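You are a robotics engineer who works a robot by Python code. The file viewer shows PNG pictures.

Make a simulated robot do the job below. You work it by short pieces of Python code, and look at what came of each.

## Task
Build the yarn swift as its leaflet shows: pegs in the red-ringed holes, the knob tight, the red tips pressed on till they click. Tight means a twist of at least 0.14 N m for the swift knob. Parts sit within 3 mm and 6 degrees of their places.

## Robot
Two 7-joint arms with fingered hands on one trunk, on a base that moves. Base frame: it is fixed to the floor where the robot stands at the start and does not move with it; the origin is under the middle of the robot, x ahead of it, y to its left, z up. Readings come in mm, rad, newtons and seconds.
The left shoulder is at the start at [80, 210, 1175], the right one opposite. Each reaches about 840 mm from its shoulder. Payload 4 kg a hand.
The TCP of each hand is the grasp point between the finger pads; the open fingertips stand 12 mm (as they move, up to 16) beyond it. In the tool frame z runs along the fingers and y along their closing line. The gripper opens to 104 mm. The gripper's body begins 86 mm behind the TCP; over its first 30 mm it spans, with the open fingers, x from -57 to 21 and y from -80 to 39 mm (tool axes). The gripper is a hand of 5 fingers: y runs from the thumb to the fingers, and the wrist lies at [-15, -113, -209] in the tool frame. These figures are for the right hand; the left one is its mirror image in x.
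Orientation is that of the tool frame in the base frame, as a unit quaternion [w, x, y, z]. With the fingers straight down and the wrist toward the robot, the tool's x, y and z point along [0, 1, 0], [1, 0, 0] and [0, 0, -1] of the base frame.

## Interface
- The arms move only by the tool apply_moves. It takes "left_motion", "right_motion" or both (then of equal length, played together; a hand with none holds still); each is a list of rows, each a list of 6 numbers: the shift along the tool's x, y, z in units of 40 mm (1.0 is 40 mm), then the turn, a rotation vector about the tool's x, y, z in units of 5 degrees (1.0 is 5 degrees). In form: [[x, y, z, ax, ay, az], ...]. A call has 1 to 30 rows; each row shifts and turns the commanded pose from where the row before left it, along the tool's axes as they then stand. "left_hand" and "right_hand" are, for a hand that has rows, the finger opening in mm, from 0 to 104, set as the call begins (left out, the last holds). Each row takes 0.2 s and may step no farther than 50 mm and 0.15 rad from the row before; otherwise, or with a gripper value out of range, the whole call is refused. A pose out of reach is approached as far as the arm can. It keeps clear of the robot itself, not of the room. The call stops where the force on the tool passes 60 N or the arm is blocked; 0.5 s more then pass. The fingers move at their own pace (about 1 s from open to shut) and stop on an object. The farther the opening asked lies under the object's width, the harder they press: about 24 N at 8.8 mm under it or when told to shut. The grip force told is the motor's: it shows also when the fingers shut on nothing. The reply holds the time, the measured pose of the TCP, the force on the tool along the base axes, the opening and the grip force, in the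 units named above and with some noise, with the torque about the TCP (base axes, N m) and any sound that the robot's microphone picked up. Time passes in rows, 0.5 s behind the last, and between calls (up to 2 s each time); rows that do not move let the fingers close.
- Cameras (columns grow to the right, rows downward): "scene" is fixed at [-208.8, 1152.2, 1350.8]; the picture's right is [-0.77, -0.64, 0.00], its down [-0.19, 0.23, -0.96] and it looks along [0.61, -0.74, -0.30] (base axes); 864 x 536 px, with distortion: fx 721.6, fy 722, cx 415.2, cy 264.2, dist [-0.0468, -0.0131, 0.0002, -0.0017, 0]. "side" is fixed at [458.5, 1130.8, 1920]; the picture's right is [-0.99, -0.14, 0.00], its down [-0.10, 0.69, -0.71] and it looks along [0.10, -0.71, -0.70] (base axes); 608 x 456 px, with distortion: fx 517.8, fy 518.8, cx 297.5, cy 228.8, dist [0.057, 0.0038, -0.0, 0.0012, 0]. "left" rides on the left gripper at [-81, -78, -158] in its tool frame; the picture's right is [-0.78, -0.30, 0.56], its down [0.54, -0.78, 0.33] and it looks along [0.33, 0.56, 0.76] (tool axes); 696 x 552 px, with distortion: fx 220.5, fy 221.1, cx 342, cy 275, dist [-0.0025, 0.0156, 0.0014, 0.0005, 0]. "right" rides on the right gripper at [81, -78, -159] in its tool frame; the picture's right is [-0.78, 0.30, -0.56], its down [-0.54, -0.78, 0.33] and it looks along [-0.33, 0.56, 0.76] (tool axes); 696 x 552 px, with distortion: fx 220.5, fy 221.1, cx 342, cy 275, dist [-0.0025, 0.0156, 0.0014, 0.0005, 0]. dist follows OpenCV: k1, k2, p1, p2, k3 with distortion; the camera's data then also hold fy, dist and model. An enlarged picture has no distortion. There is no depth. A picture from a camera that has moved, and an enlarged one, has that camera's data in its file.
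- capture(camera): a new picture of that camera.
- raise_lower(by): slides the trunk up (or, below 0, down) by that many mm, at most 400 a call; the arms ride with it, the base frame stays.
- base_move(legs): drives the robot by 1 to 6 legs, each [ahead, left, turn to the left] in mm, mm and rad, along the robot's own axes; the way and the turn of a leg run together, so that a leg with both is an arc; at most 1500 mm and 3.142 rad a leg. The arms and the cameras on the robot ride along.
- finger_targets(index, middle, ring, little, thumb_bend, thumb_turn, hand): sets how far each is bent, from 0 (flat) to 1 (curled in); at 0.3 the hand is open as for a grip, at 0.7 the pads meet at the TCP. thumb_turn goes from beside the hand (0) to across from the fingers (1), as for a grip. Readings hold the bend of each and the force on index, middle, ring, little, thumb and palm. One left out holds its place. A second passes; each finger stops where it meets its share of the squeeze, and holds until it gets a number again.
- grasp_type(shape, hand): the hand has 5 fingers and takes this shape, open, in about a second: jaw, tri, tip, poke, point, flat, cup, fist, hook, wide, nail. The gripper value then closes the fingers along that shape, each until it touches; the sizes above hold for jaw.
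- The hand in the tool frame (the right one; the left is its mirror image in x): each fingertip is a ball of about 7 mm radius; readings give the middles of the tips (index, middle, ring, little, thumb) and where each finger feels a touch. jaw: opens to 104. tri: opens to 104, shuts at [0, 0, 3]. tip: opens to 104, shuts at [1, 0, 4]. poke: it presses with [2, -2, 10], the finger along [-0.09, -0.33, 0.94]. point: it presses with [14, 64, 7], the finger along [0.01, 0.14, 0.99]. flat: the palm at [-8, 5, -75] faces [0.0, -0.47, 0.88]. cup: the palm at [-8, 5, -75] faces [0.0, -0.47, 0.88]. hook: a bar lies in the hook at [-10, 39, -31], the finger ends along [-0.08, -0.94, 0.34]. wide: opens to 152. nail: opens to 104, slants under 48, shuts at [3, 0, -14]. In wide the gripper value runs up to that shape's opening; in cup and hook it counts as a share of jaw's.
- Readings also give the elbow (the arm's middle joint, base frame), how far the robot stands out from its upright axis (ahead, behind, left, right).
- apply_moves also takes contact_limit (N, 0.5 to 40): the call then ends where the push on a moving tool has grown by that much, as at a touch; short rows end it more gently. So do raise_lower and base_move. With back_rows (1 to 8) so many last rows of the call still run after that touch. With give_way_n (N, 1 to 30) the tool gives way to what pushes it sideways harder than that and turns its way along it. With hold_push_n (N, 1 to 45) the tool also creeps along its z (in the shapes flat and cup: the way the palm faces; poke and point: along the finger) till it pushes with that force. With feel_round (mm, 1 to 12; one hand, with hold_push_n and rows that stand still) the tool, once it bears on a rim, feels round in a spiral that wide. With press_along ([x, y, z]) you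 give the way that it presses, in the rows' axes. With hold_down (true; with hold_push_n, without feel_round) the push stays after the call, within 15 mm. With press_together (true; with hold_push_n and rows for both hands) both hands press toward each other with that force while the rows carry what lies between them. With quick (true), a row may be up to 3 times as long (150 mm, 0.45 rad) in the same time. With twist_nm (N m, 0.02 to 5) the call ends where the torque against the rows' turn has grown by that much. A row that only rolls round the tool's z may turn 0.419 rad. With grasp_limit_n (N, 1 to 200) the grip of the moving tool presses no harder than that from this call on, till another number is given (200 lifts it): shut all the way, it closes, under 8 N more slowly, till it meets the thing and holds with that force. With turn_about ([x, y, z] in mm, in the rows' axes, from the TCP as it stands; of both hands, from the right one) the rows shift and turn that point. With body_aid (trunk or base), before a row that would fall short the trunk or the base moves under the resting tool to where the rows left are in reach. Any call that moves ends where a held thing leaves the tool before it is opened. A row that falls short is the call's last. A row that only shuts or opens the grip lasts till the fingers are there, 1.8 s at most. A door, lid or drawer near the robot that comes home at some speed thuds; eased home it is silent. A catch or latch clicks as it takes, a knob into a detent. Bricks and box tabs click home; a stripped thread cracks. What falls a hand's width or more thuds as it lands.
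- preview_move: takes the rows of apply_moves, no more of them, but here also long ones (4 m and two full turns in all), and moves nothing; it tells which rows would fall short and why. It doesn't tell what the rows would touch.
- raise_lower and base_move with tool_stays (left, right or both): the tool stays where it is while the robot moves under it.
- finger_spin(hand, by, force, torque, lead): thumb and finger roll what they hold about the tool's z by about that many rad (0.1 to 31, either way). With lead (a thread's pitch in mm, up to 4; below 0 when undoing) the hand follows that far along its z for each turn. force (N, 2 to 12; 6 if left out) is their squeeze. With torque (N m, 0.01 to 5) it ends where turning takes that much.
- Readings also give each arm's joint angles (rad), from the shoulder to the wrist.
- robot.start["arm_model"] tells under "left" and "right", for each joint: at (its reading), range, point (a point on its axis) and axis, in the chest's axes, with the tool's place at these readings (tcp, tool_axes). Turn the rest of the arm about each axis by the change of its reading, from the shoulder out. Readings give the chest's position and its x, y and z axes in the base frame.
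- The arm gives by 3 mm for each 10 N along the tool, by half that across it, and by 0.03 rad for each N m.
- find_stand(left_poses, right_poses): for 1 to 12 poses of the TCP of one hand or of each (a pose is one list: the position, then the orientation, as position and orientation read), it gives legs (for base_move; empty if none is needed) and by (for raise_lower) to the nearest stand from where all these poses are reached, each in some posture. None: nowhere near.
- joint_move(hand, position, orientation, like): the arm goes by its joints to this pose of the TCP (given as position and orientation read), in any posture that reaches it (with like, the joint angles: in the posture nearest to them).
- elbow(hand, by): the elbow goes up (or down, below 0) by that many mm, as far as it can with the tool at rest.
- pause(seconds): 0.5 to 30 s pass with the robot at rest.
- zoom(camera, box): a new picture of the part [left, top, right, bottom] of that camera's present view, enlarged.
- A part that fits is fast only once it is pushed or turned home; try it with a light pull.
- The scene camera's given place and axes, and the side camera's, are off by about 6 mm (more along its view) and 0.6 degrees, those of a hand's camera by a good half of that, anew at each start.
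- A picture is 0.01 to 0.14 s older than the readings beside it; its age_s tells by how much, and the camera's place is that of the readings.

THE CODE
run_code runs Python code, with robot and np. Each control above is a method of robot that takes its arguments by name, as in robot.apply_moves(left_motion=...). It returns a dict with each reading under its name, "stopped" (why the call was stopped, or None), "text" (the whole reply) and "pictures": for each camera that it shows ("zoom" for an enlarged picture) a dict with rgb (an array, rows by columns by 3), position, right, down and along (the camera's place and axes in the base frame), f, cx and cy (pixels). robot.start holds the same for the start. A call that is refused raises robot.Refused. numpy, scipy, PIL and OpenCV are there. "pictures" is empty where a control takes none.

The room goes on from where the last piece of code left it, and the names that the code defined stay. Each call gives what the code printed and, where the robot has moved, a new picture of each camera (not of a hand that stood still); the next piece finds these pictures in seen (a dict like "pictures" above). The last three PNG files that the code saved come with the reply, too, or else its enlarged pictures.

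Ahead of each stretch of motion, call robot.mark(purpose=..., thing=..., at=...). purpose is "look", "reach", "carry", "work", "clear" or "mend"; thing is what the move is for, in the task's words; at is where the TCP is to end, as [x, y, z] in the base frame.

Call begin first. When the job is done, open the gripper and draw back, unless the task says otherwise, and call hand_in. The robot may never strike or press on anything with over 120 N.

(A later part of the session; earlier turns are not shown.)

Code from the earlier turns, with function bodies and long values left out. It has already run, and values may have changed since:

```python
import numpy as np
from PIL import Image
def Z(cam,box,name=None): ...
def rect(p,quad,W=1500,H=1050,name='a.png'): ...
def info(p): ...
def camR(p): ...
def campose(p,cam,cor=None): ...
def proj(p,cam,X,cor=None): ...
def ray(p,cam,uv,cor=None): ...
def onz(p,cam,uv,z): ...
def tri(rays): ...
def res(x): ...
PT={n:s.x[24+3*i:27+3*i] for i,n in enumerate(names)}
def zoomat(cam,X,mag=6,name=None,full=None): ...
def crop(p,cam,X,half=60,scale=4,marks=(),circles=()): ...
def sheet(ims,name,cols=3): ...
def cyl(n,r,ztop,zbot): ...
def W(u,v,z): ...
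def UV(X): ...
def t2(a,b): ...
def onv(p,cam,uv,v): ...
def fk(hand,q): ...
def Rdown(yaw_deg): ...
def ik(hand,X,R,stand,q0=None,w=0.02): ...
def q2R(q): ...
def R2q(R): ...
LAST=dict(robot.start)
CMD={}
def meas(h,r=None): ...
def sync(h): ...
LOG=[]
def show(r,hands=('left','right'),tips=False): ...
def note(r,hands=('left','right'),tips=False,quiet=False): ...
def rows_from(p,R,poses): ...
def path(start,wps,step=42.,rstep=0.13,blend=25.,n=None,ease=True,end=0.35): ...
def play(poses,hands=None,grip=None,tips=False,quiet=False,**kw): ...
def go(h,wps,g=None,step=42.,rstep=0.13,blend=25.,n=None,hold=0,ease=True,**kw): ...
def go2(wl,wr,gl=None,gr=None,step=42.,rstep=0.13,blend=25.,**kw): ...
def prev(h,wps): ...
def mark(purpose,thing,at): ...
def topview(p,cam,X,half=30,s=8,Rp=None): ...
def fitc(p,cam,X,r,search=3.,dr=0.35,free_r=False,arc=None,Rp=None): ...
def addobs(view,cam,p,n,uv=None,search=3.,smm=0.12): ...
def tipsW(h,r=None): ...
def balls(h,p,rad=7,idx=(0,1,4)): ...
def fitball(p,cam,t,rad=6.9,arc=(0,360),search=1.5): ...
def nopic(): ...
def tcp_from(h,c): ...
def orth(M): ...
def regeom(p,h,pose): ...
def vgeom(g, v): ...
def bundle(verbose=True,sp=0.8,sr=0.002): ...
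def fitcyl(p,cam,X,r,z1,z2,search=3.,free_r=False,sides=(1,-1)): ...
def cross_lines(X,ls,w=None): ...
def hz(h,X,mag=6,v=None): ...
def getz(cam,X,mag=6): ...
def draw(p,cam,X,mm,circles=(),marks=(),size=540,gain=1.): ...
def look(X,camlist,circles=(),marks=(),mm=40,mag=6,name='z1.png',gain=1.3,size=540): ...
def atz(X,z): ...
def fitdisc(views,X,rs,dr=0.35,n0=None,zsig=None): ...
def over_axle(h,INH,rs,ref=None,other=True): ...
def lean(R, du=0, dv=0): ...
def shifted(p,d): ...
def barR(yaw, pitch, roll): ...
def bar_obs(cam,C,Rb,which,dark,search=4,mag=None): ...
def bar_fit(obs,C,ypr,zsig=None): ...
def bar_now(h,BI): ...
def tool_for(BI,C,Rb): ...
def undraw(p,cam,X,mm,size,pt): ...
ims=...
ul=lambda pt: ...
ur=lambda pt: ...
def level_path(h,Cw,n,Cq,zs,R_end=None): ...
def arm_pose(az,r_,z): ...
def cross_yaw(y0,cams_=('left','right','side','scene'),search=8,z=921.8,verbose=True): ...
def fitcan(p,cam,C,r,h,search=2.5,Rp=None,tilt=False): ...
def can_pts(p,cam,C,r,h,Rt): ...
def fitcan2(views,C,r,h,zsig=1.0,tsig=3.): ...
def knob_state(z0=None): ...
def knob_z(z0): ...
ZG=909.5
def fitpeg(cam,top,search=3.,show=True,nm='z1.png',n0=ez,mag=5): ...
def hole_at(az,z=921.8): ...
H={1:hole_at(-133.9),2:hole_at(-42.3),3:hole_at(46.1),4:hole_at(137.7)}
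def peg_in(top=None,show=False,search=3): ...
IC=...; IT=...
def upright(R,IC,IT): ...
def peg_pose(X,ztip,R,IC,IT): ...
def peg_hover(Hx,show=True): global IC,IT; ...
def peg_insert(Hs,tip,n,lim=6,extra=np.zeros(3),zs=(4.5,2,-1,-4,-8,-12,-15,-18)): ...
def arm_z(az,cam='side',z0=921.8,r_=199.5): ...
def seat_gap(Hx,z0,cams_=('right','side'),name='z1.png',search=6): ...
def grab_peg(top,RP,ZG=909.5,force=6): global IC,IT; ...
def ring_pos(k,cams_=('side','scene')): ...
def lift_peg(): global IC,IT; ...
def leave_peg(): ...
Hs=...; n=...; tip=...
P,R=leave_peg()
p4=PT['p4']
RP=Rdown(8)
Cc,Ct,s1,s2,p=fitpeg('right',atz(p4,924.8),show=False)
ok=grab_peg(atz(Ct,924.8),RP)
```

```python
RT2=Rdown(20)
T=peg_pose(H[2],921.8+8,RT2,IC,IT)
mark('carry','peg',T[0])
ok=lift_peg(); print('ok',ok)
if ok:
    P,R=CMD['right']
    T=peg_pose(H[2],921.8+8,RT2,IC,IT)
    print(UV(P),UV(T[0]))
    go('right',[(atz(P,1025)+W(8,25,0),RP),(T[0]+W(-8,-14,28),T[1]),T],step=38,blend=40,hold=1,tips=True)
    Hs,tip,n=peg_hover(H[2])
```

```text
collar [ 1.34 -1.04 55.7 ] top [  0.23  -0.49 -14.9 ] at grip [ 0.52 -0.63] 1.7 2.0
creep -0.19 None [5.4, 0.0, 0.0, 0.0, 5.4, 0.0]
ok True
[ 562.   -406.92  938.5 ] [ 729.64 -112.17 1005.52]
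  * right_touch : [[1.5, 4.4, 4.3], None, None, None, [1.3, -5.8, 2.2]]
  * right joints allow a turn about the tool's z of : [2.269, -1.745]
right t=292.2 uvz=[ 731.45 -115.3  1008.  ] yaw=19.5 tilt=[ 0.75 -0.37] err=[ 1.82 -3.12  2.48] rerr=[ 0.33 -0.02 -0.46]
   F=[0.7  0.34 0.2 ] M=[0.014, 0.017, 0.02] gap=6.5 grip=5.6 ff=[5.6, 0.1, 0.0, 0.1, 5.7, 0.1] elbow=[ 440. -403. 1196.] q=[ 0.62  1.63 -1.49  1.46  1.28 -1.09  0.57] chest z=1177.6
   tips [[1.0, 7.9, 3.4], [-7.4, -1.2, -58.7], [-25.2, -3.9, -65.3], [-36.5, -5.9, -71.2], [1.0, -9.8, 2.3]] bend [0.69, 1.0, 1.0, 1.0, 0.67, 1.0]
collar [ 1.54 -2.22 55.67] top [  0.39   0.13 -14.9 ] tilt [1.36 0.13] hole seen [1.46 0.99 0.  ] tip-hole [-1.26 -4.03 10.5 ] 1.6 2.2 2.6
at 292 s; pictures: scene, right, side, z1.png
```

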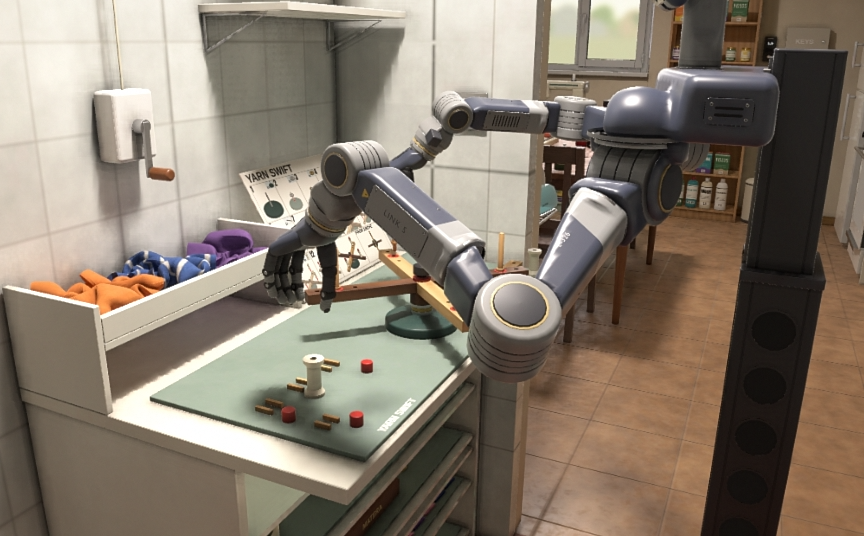

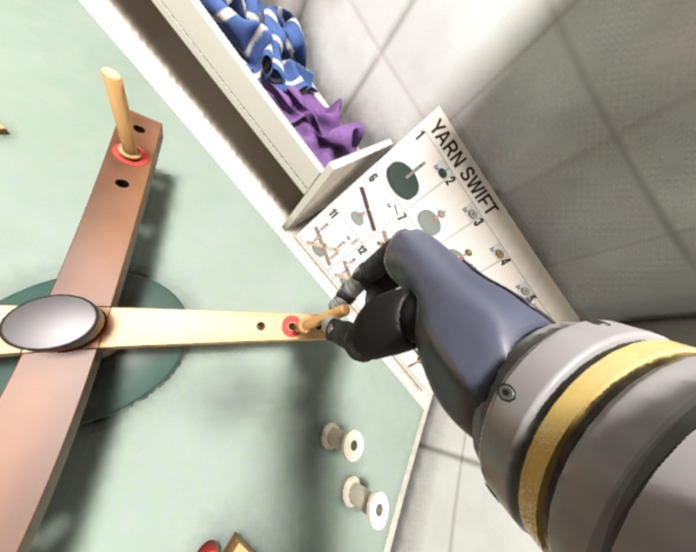

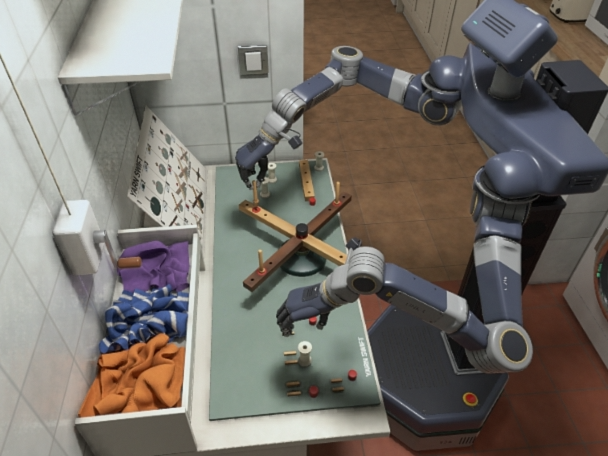

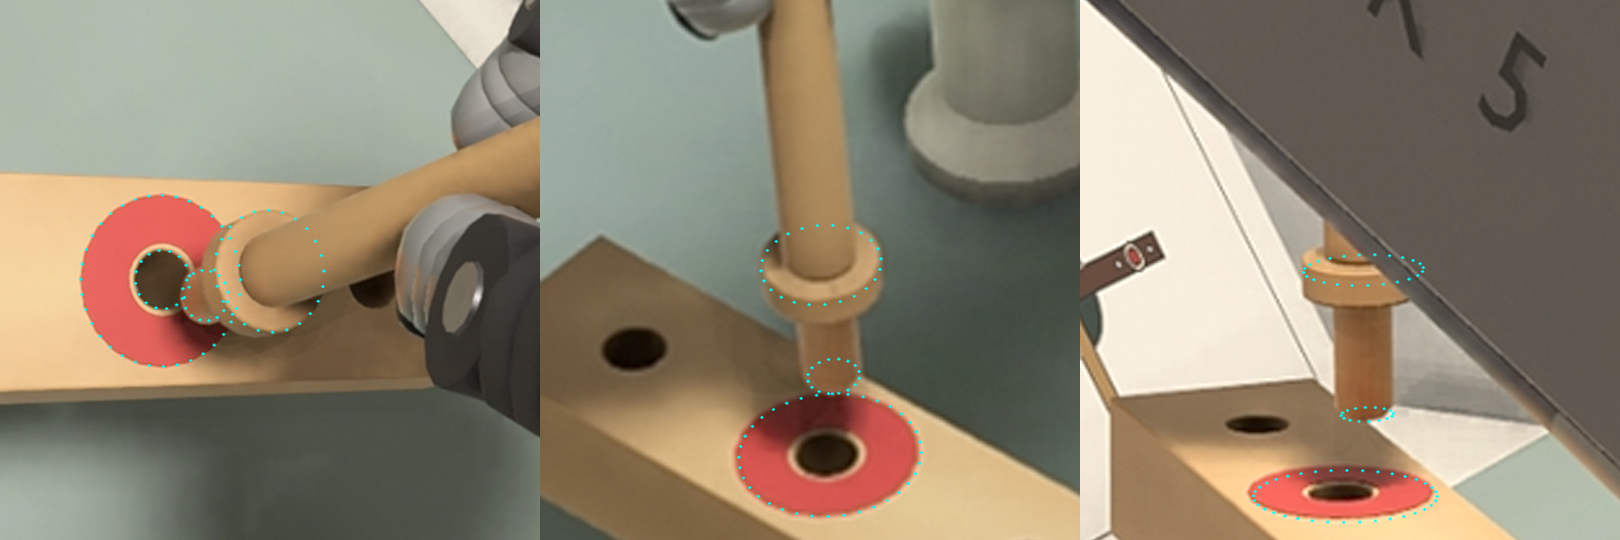

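```python
sync('right'); P,R=CMD['right']
poses=[peg_pose(Hs+(tip-Hs)*f,921.8+z,R,IC,IT) for z,f in((8,0.5),(5.5,0.2),(4,0.15))]
play({'right':poses})
Hs,tip,n=peg_hover(H[2])
```

```text
* right_touch : [[0.6, 3.3, 4.3], None, None, None, [1.5, -6.1, 1.7]]
  * right joints allow a turn about the tool's z of : [2.269, -1.92]
right t=293.1 uvz=[ 730.44 -111.03 1002.1 ] yaw=19.7 tilt=[ 2.3  -0.53] err=[-0.29  1.    0.57] rerr=[-0.29 -0.19  0.1 ]
   F=[-0.89 -0.71  1.  ] M=[-0.012, -0.007, -0.03] gap=6.5 grip=5.8 ff=[5.7, 0.1, 0.1, 0.0, 5.6, 0.1] elbow=[ 440. -403. 1194.] q=[ 0.62  1.62 -1.51  1.49  1.23 -1.06  0.61] chest z=1177.6
collar [ 1.66 -2.35 55.65] top [  0.29   0.33 -14.89] tilt [0.12 0.21] hole seen [1.19 1.02 0.  ] tip-hole [-0.24  0.08  4.58] 1.6 2.3 2.4
at 293 s; pictures: scene, right, side, z1.png
```

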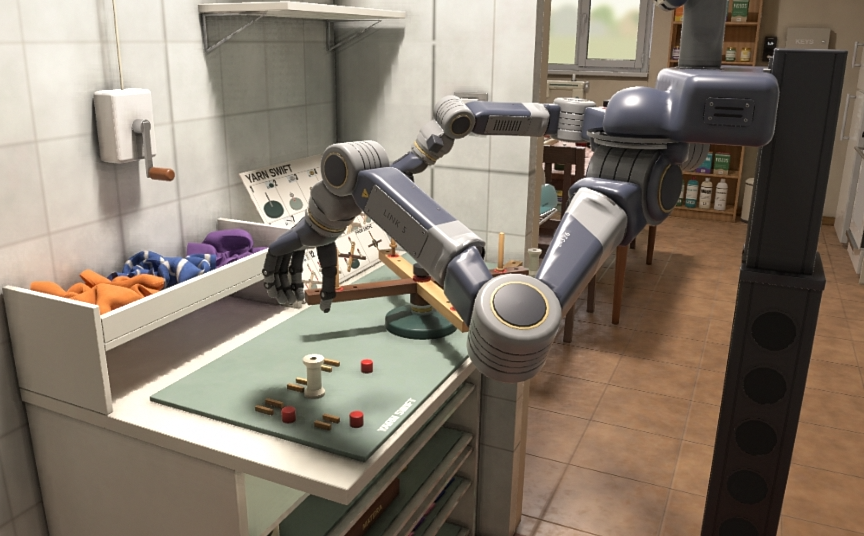

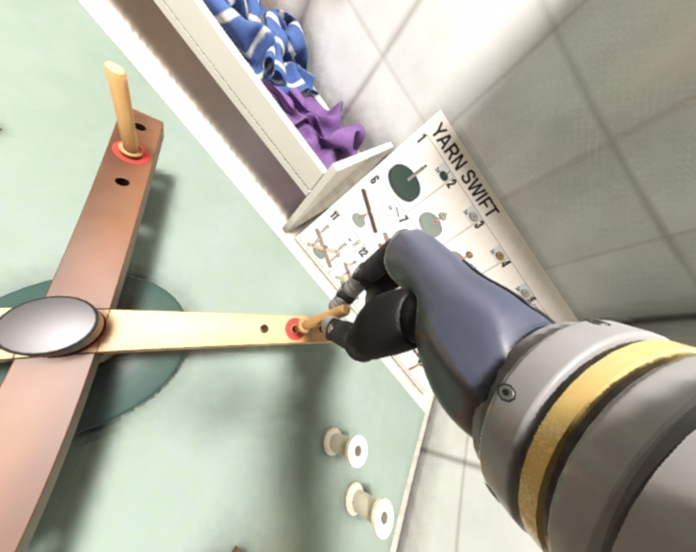

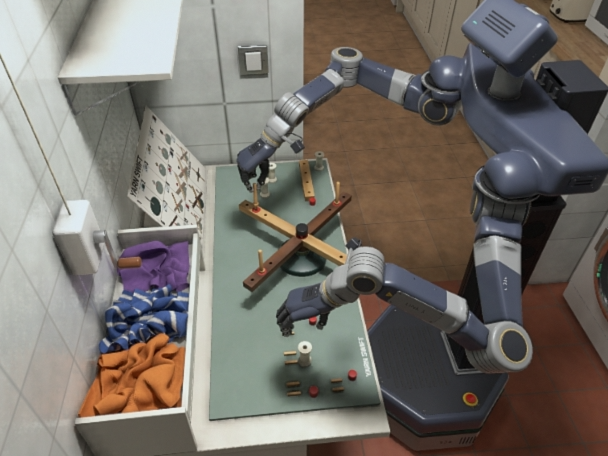

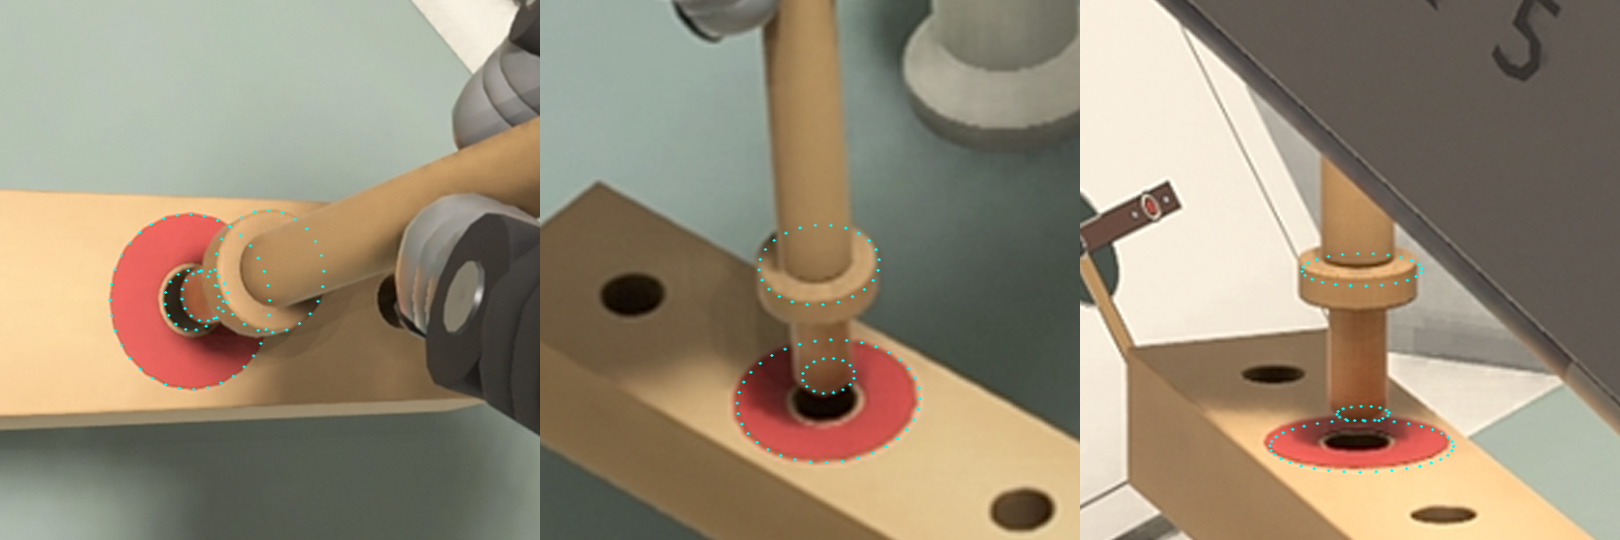

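```python
r=peg_insert(Hs,tip,n,lim=3,zs=(3,1,-1.5,-4.5,-8,-12,-15,-17.5))
print(r['stopped'])
seat_gap(H[2],921.8)
```

```text
* right_touch : [[1.9, 3.2, 4.0], None, None, None, [0.0, -7.1, 3.4]]
  * right joints allow a turn about the tool's z of : [2.269, -1.92]
right t=295.0 uvz=[ 729.95 -111.33  980.4 ] yaw=19.6 tilt=[ 2.3  -0.53] err=[-0.56  0.06  0.38] rerr=[-0.21  0.13 -0.1 ]
   F=[ 0.51  0.39 -0.3 ] M=[0.0, -0.041, 0.01] gap=5.1 grip=6.4 ff=[5.5, 0.0, 0.0, 0.0, 5.5, 0.0] elbow=[ 437. -404. 1178.] q=[ 0.63  1.58 -1.54  1.49  1.18 -1.03  0.62] chest z=1177.6
   tips [[1.0, 7.9, 3.4], [-7.4, -1.2, -58.7], [-25.2, -3.9, -65.3], [-36.5, -5.9, -71.2], [-0.1, -10.6, 2.1]] bend [0.69, 1.0, 1.0, 1.0, 0.67, 1.0]
None
right ring [0.65 0.73] 2.7 collar top above ring 7.66 lateral 0.19 2.0
side ring [0.68 1.49] 1.7 collar top above ring 3.99 lateral -0.13 1.4
at 295 s; pictures: scene, right, side, z1.png
```

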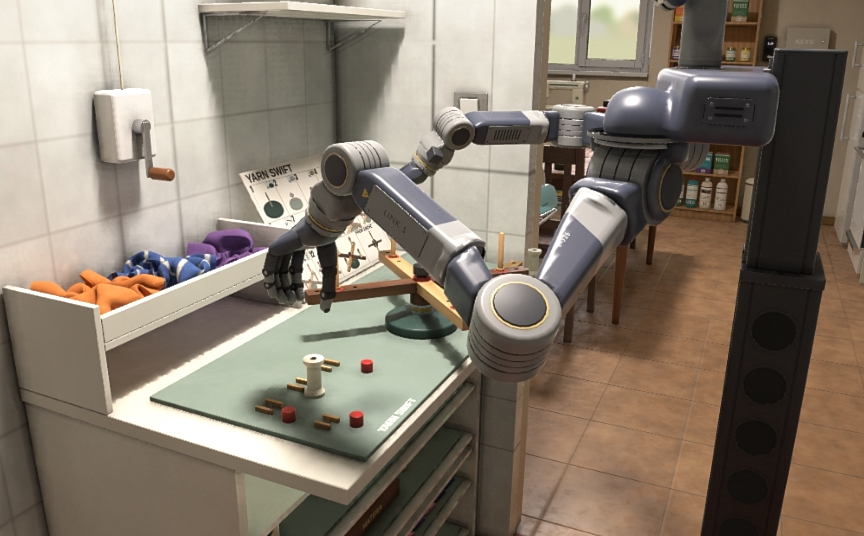

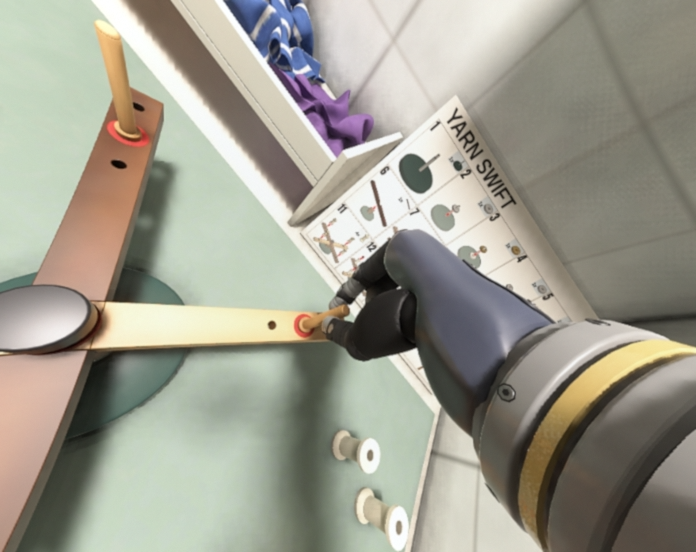

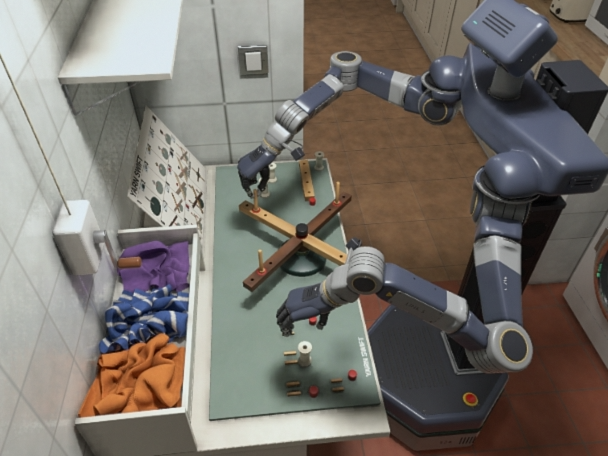

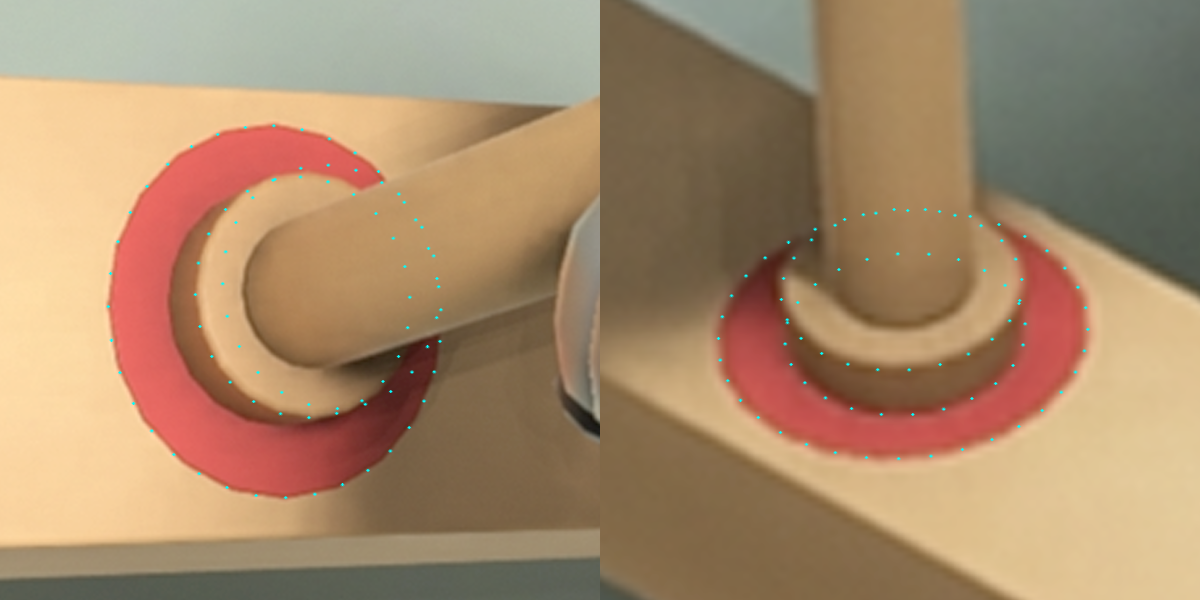

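```python
last=None
for L in LOG:
    for h in('left','right'):
        try:
            ff=L[h+'_finger forces']; t=np.array(L[h+'_fingertips'])
        except KeyError: continue
        if ff[0]>1.5 and ff[1]>1.5 and ff[2]<0.5 and ff[4]>1.5:
            key=(h,round(L[h+'_opening']/2))
            if key!=last: print(round(L['time'],1) if 'time' in L else '',h,L[h+'_opening'],ff,t.tolist(),L.get(h+'_touch'))
            last=key
print(list(LAST.keys()))
ims=[]
for k in('sL','s1','s2','s3'):
    X=PT[k]; views=[]
    for cam in (('side','scene','left') if k=='sL' else ('side','right') if k!='s3' else ('side','scene')):
        try: p=getz(cam,X-[0,0,25],5)
        except Exception as e: print(k,cam,e); continue
        C,s,_=fitc(p,cam,X,[5.3,16],search=4); print(k,cam,UV(C).round(1),round(s,1))
        ims.append(draw(p,cam,X-[0,0,25],50,[(C,16),(C,5.3),(C-[0,0,60],16)],size=400,gain=1.1))
sheet(ims,'z1.png',cols=5)
```

```text
Traceback (most recent call last):
  File "code97", line 8, in <module>
    key=(h,round(L[h+'_opening']/2))
                 ~^^^^^^^^^^^^^^
KeyError: 'left_opening'
at 295 s; pictures: none, as the robot has not moved
```

```python
print(list(LAST.keys()))
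gk=[k for k in LAST if k.startswith('right') and ('gap' in k or 'open' in k or 'grip' in k)]; print(gk)
last=None
for L in LOG:
    for h in('left','right'):
        try:
            ff=L[h+'_finger forces']; t=np.array(L[h+'_fingertips'])
        except KeyError: continue
        if ff[0]>1.5 and ff[1]>1.5 and ff[2]<0.5 and ff[4]>1.5:
            key=(h,round((t[0,1]-t[4,1])/3))
            if key!=last: print(h,ff,t.tolist(),L.get(h+'_touch'))
            last=key
ims=[]
for k in('sL','s1','s2','s3'):
    X=PT[k]; views=[]
    for cam in (('side','scene','left') if k=='sL' else ('side','right') if k!='s3' else ('side','scene')):
        try: p=getz(cam,X-[0,0,25],5)
        except Exception as e: print(k,cam,e); continue
        C,s,_=fitc(p,cam,X,[5.3,16],search=4); print(k,cam,UV(C).round(1),round(s,1))
        ims.append(draw(p,cam,X-[0,0,25],50,[(C,16),(C,5.3),(C-[0,0,60],16)],size=400,gain=1.1))
sheet(ims,'z1.png',cols=5)
```

```text
['stopped', 'text', 'time_s', 'left_position', 'left_orientation', 'left_wrist_force', 'left_moment', 'left_finger_gap', 'left_grasp_force', 'left_shape', 'left_bend', 'left_finger forces', 'left_fingertips', 'left_joint angles', 'left_elbow', 'right_position', 'right_orientation', 'right_wrist_force', 'right_moment', 'right_finger_gap', 'right_grasp_force', 'right_shape', 'right_bend', 'right_finger forces', 'right_fingertips', 'right_touch', 'right_joint angles', 'right_elbow', "right joints allow a turn about the tool's z of", 'trunk travel left (down, up)', 'robot x, y, heading', 'stands out', 'chest position', 'chest axes', 'pictures']
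['right_finger_gap']
left [4.9, 5.7, 0.0, 0.1, 10.2, 0.0] [[-8.9, 22.0, 3.8], [9.0, 22.4, 3.6], [24.8, -6.8, -60.3], [35.9, -7.5, -65.5], [-0.5, -24.2, 3.0]] [[-5.7, 17.8, 3.6], [6.6, 19.0, 3.9], None, None, [0.5, -19.7, 3.3]]
left [5.1, 5.8, 0.1, 0.0, 10.5, 0.1] [[-8.9, 22.0, 3.8], [9.0, 22.4, 3.6], [24.8, -4.3, -66.4], [36.3, -6.1, -70.3], [-0.1, -25.0, 3.4]] [[-5.9, 18.0, 4.5], [6.7, 19.3, 4.5], None, None, [-0.1, -18.6, 3.4]]
left [5.0, 5.2, 0.1, 0.1, 9.9, 0.1] [[-8.9, 22.0, 3.8], [10.5, 21.6, 3.0], [24.8, -4.3, -66.4], [36.3, -6.1, -70.3], [-0.1, -24.0, 3.3]] [[-6.2, 17.4, 4.2], [7.7, 18.8, 4.4], None, None, [-0.9, -18.5, 4.2]]
right [5.0, 6.5, 0.0, 0.0, 11.2, 0.1] [[9.5, 24.4, 3.9], [-8.2, 24.8, 3.9], [-24.8, -7.7, -60.5], [-36.2, -7.8, -65.7], [-0.2, -26.6, 2.3]] [[7.7, 19.6, 3.6], [-8.4, 20.3, 4.4], None, None, [0.2, -20.7, 2.3]]
sL side [637.3 332.  889.9] 2.8
sL scene [637.4 331.8 889.9] 3.0
sL left [638.  332.3 889.9] 3.5
s1 side [ 705.3 -284.4  889.8] 0.8
s1 right [ 700.3 -282.1  889.8] 3.2
s2 side [ 672.3 -354.2  889.8] 1.6
s2 right [ 672.7 -353.7  889.8] 3.2
s3 side [ 509.4 -400.5  889.8] 1.3
s3 scene [ 509.2 -400.2  889.8] 2.2
at 295 s; pictures: z1.png
```

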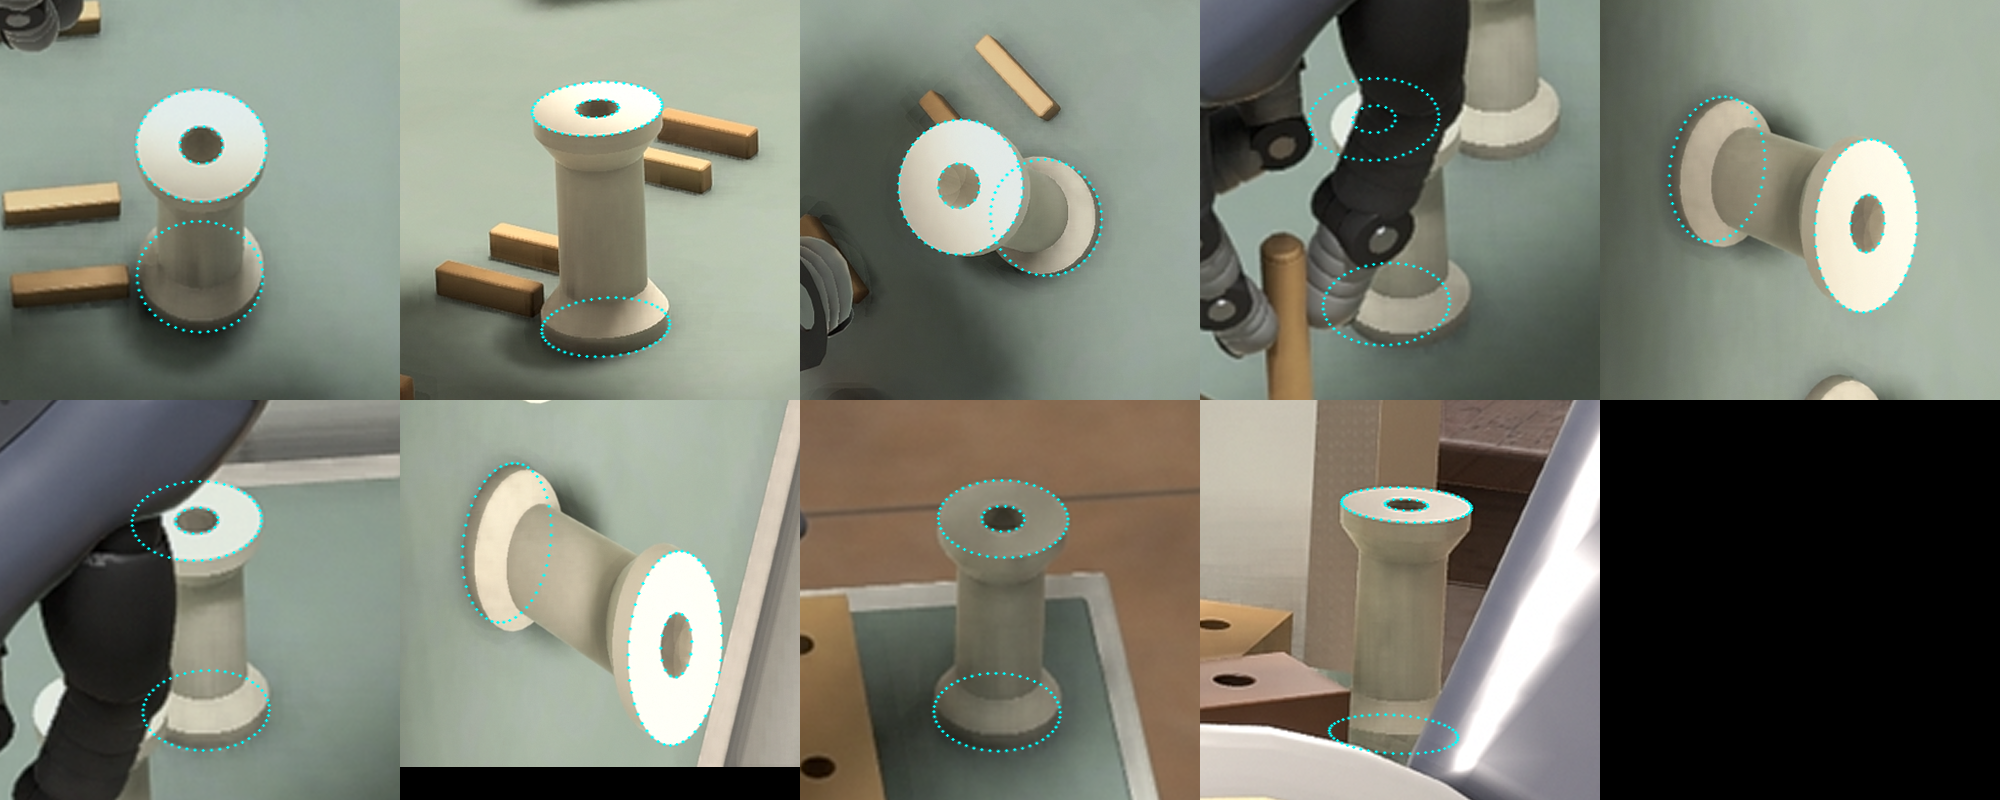

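```python
PT['sL']=W(637.6,332.0,889.9); PT['s1']=W(700.1,-282.1,889.8); PT['s2']=W(672.6,-353.9,889.8); PT['s3']=W(509.4,-400.4,889.8)
P,R=leave_peg()
RS=Rdown(12)
mark('reach','spool',atz(PT['s1'],890.3))
go('right',[(atz(P,1032),R),(W(710,-225,1025),Rdown(15)),(atz(PT['s1'],965),RS)],blend=30,quiet=True)
note(robot.grasp_type(shape='tri',hand='right'),('right',),quiet=True)
note(robot.grasp_type(shape='tri',hand='left'),tips=True)
def spool_top(h,X,show=None):
    p=getz(h,X-[0,0,25],5); C,s,_=fitc(p,h,X,[5.3,16],search=4)
    print(h,'spool top',UV(C).round(2),round(s,1))
    if show is not None: show.append(draw(p,h,X-[0,0,25],45,[(C,16),(C,5.3),(C-[0,0,60],16)],size=600,gain=1.))
    return C
ims=[]; SL=spool_top('left',PT['sL'],ims); SR=spool_top('right',PT['s1'],ims); sheet(ims,'z1.png')
```

```text
left t=299.7 uvz=[638.   333.87 985.3 ] yaw=-15.0 tilt=[0.14 0.22] err=[0.6  1.98 0.3 ] rerr=[ 0.22 -0.14 -0.04]
   F=[ 0.   -0.41  0.2 ] M=[0.032, 0.003, 0.02] gap=98.3 grip=0.1 ff=[0.0, 0.0, 0.0, 0.0, 0.1, 0.0] elbow=[ 282.  471. 1050.] q=[ 1.23  1.18 -1.12  1.71  1.18 -1.39  0.03] chest z=1175.9
   tips [[-8.6, 58.0, 3.7], [8.6, 58.6, 4.8], [24.7, -6.9, -49.7], [37.3, -9.5, -55.7], [-0.4, -59.6, 1.8]] bend [0.3, 0.3, 0.92, 0.92, 0.33, 0.97]
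right t=299.7 uvz=[ 700.29 -283.1   960.2 ] yaw=12.4 tilt=[0.01 0.49] err=[ 0.19 -1.   -4.8 ] rerr=[ 0.49 -0.01  0.4 ]
   F=[-1.04 -0.05 -0.1 ] M=[0.029, -0.007, -0.01] gap=96.7 grip=0.0 ff=[0.1, 0.0, 0.0, 0.0, 0.1, 0.0] elbow=[ 335. -482. 1157.] q=[ 1.06  1.5  -1.52  1.55  1.31 -1.    0.33] chest z=1175.9
   tips [[8.9, 58.6, 2.9], [-8.5, 59.2, 3.7], [-24.5, -7.1, -55.0], [-36.3, -7.8, -63.2], [-0.5, -60.5, 0.7]] bend [0.31, 0.3, 0.95, 0.96, 0.34, 0.97]
left spool top [638.04 332.27 889.9 ] 3.6
right spool top [ 699.55 -282.93  889.8 ] 4.0
at 300 s; pictures: scene, right, left, side, z1.png
```

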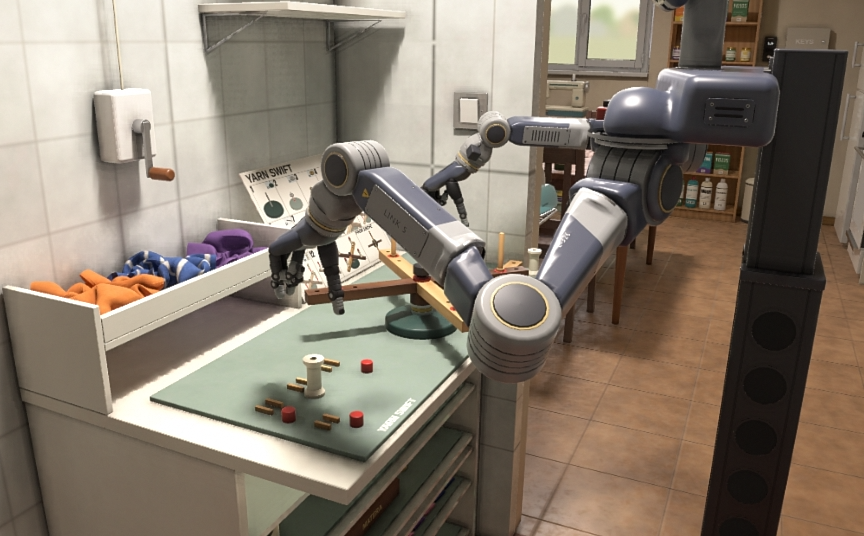

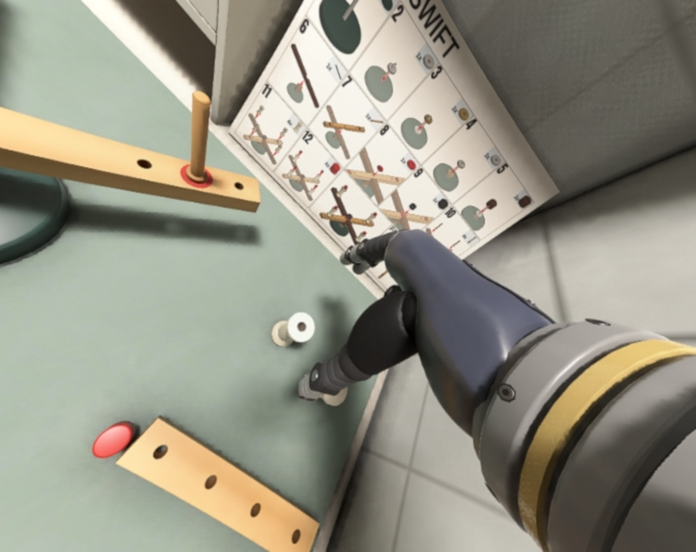

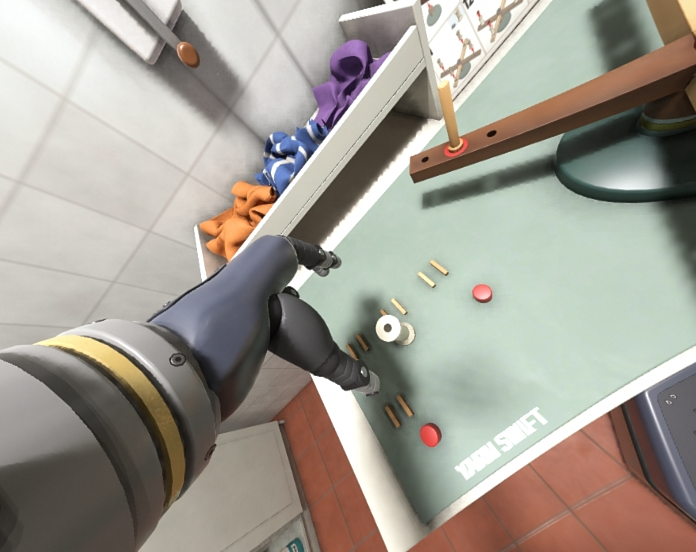

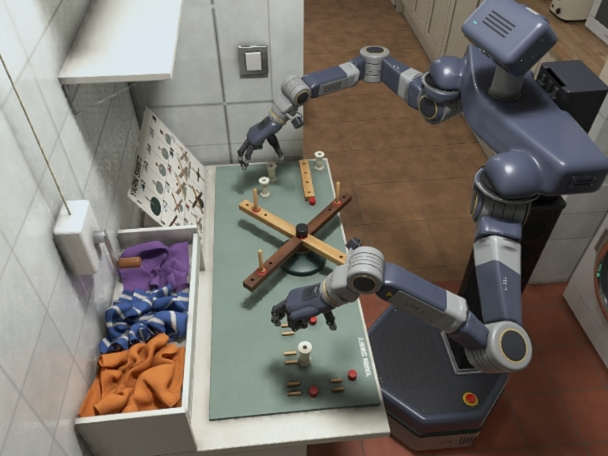

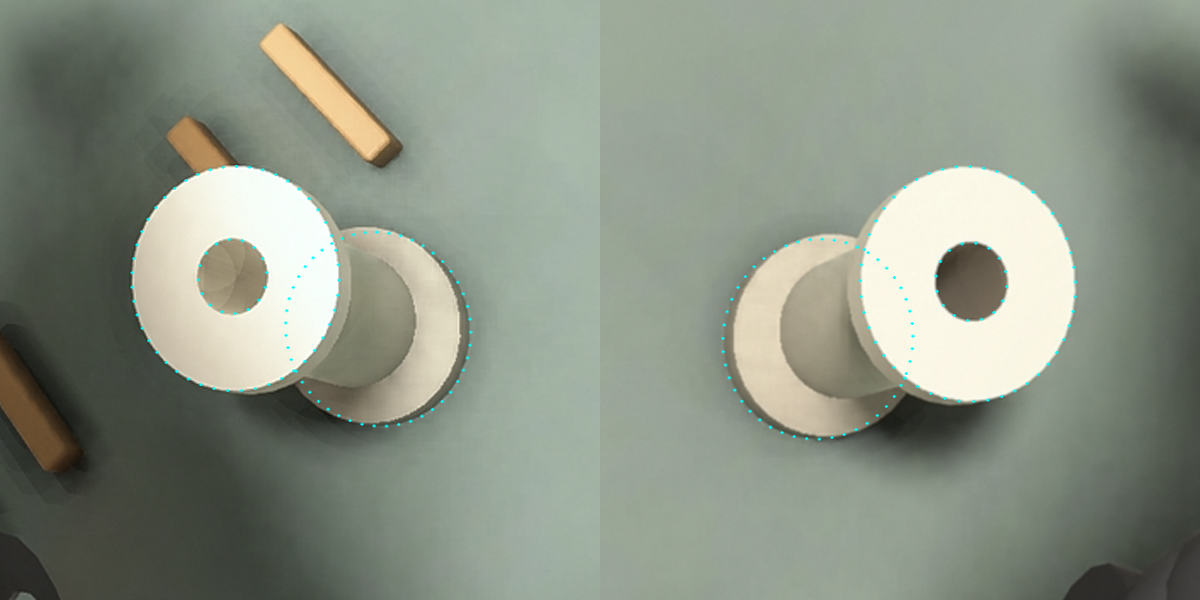

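```python
ims=[]
for h,X in(('left',SL),('right',SR)):
    p=getz(h,X,6); ims.append(draw(p,h,X,10,size=600,gain=1.3))
sheet(ims,'z1.png')
r=robot.zoom(camera='right',box=[235,95,385,245]); Image.fromarray(r['pictures']['zoom']['rgb']).resize((1000,1000),Image.BICUBIC).save('z2.png')
import os; print(sorted(f for f in os.listdir('.') if f.endswith('.png') and not f[0].isdigit()))
```

```text
['z1.png', 'z2.png', 'z3.png']
at 303 s; pictures: z1.png, z2.png
```

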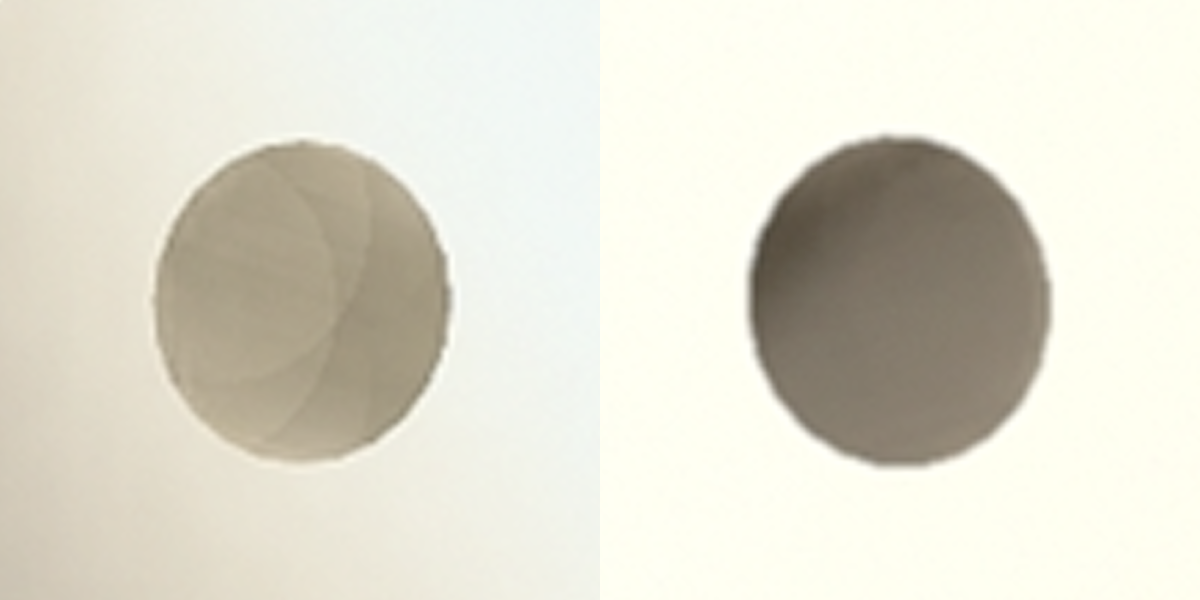

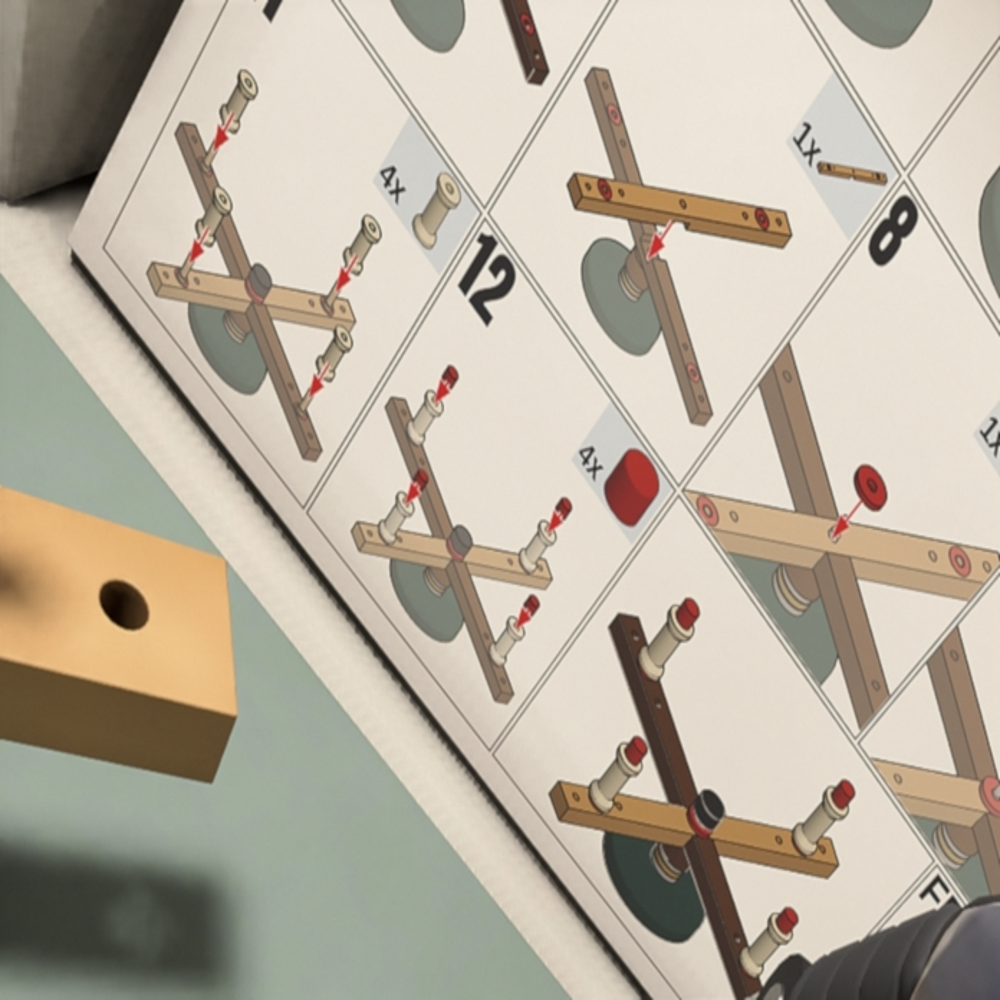

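```python
RL=Rdown(-15); ZS=889.7
TC=np.array([0,-0.5,0])
GL=atz(SL,ZS)-RL@TC; GR=atz(SR,ZS)-RS@TC
sync('left'); sync('right')
mark('reach','spool',GL)
go2([(GL+[0,0,22],RL),(GL,RL)],[(GR+[0,0,22],RS),(GR,RS)],gl=52,gr=52,step=20,blend=8,tips=True)
def spool_in(h,X,ims=None):
    P,R=meas(h); p=getz(h,X-[0,0,22],5); C,s,_=fitc(p,h,X,[5.3,16],search=3)
    B,_,s2=fitcan(p,h,C-[0,0,55],16,4.5,search=2.5)
    a,b=R.T@(C-P),R.T@(B-P); print(h,'top',a.round(2),'low rim',b.round(2),round(s,1),round(s2,1),'lean',UV(C-B)[:2].round(2))
    if ims is not None: ims.append(draw(p,h,X-[0,0,22],42,[(C,16),(C,5.3),(B,16),(B-[0,0,4.5],16)]+balls(h,p),size=700,gain=1.))
    return a,b
ims=[]; aL,bL=spool_in('left',SL,ims); aR,bR=spool_in('right',SR,ims); sheet(ims,'z1.png')
```

```text
* left joints allow a turn about the tool's z of : [2.793, -1.571]
  * right joints allow a turn about the tool's z of : [2.793, -2.094]
left t=304.8 uvz=[638.14 329.82 890.2 ] yaw=-15.0 tilt=[-0.04 -0.16] err=[-0.38 -2.32  0.5 ] rerr=[-0.16  0.04 -0.04]
   F=[ 0.46  0.61 -0.2 ] M=[0.022, 0.005, -0.02] gap=51.4 grip=0.1 ff=[0.0, 0.0, 0.1, 0.0, 0.1, 0.0] elbow=[ 257.  445. 1003.] q=[ 1.3   0.96 -1.29  1.68  1.01 -1.22 -0.07] chest z=1178.0
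   tips [[-8.1, 32.3, 3.9], [9.6, 32.8, 3.8], [24.6, -6.9, -55.5], [36.8, -8.6, -61.2], [-0.2, -33.2, 3.0]] bend [0.5, 0.5, 0.95, 0.96, 0.51, 1.0]
right t=304.8 uvz=[ 700.9  -283.14  892.7 ] yaw=11.8 tilt=[0.24 0.08] err=[ 0.85 -0.32  3.  ] rerr=[ 0.08 -0.24 -0.17]
   F=[-0.7  -0.34 -0.1 ] M=[0.012, 0.007, 0.0] gap=51.2 grip=0.1 ff=[0.0, 0.0, 0.0, 0.1, 0.0, 0.1] elbow=[ 330. -477. 1123.] q=[ 1.06  1.38 -1.65  1.53  1.16 -0.87  0.37] chest z=1178.0
   tips [[8.9, 32.7, 3.9], [-9.2, 33.1, 3.8], [-24.5, -7.1, -55.0], [-36.3, -7.8, -63.2], [0.1, -34.3, 3.3]] bend [0.5, 0.5, 0.95, 0.96, 0.5, 1.0]
left top [ 2.59 -0.53  0.29] low rim [ 4.12  0.44 55.29] 2.3 1.9 lean [-1.3  -1.08]
right top [0.57 1.07 2.91] low rim [-0.69  2.24 57.91] 4.7 2.0 lean [-1.64  0.92]
at 305 s; pictures: scene, right, left, side, z1.png
```

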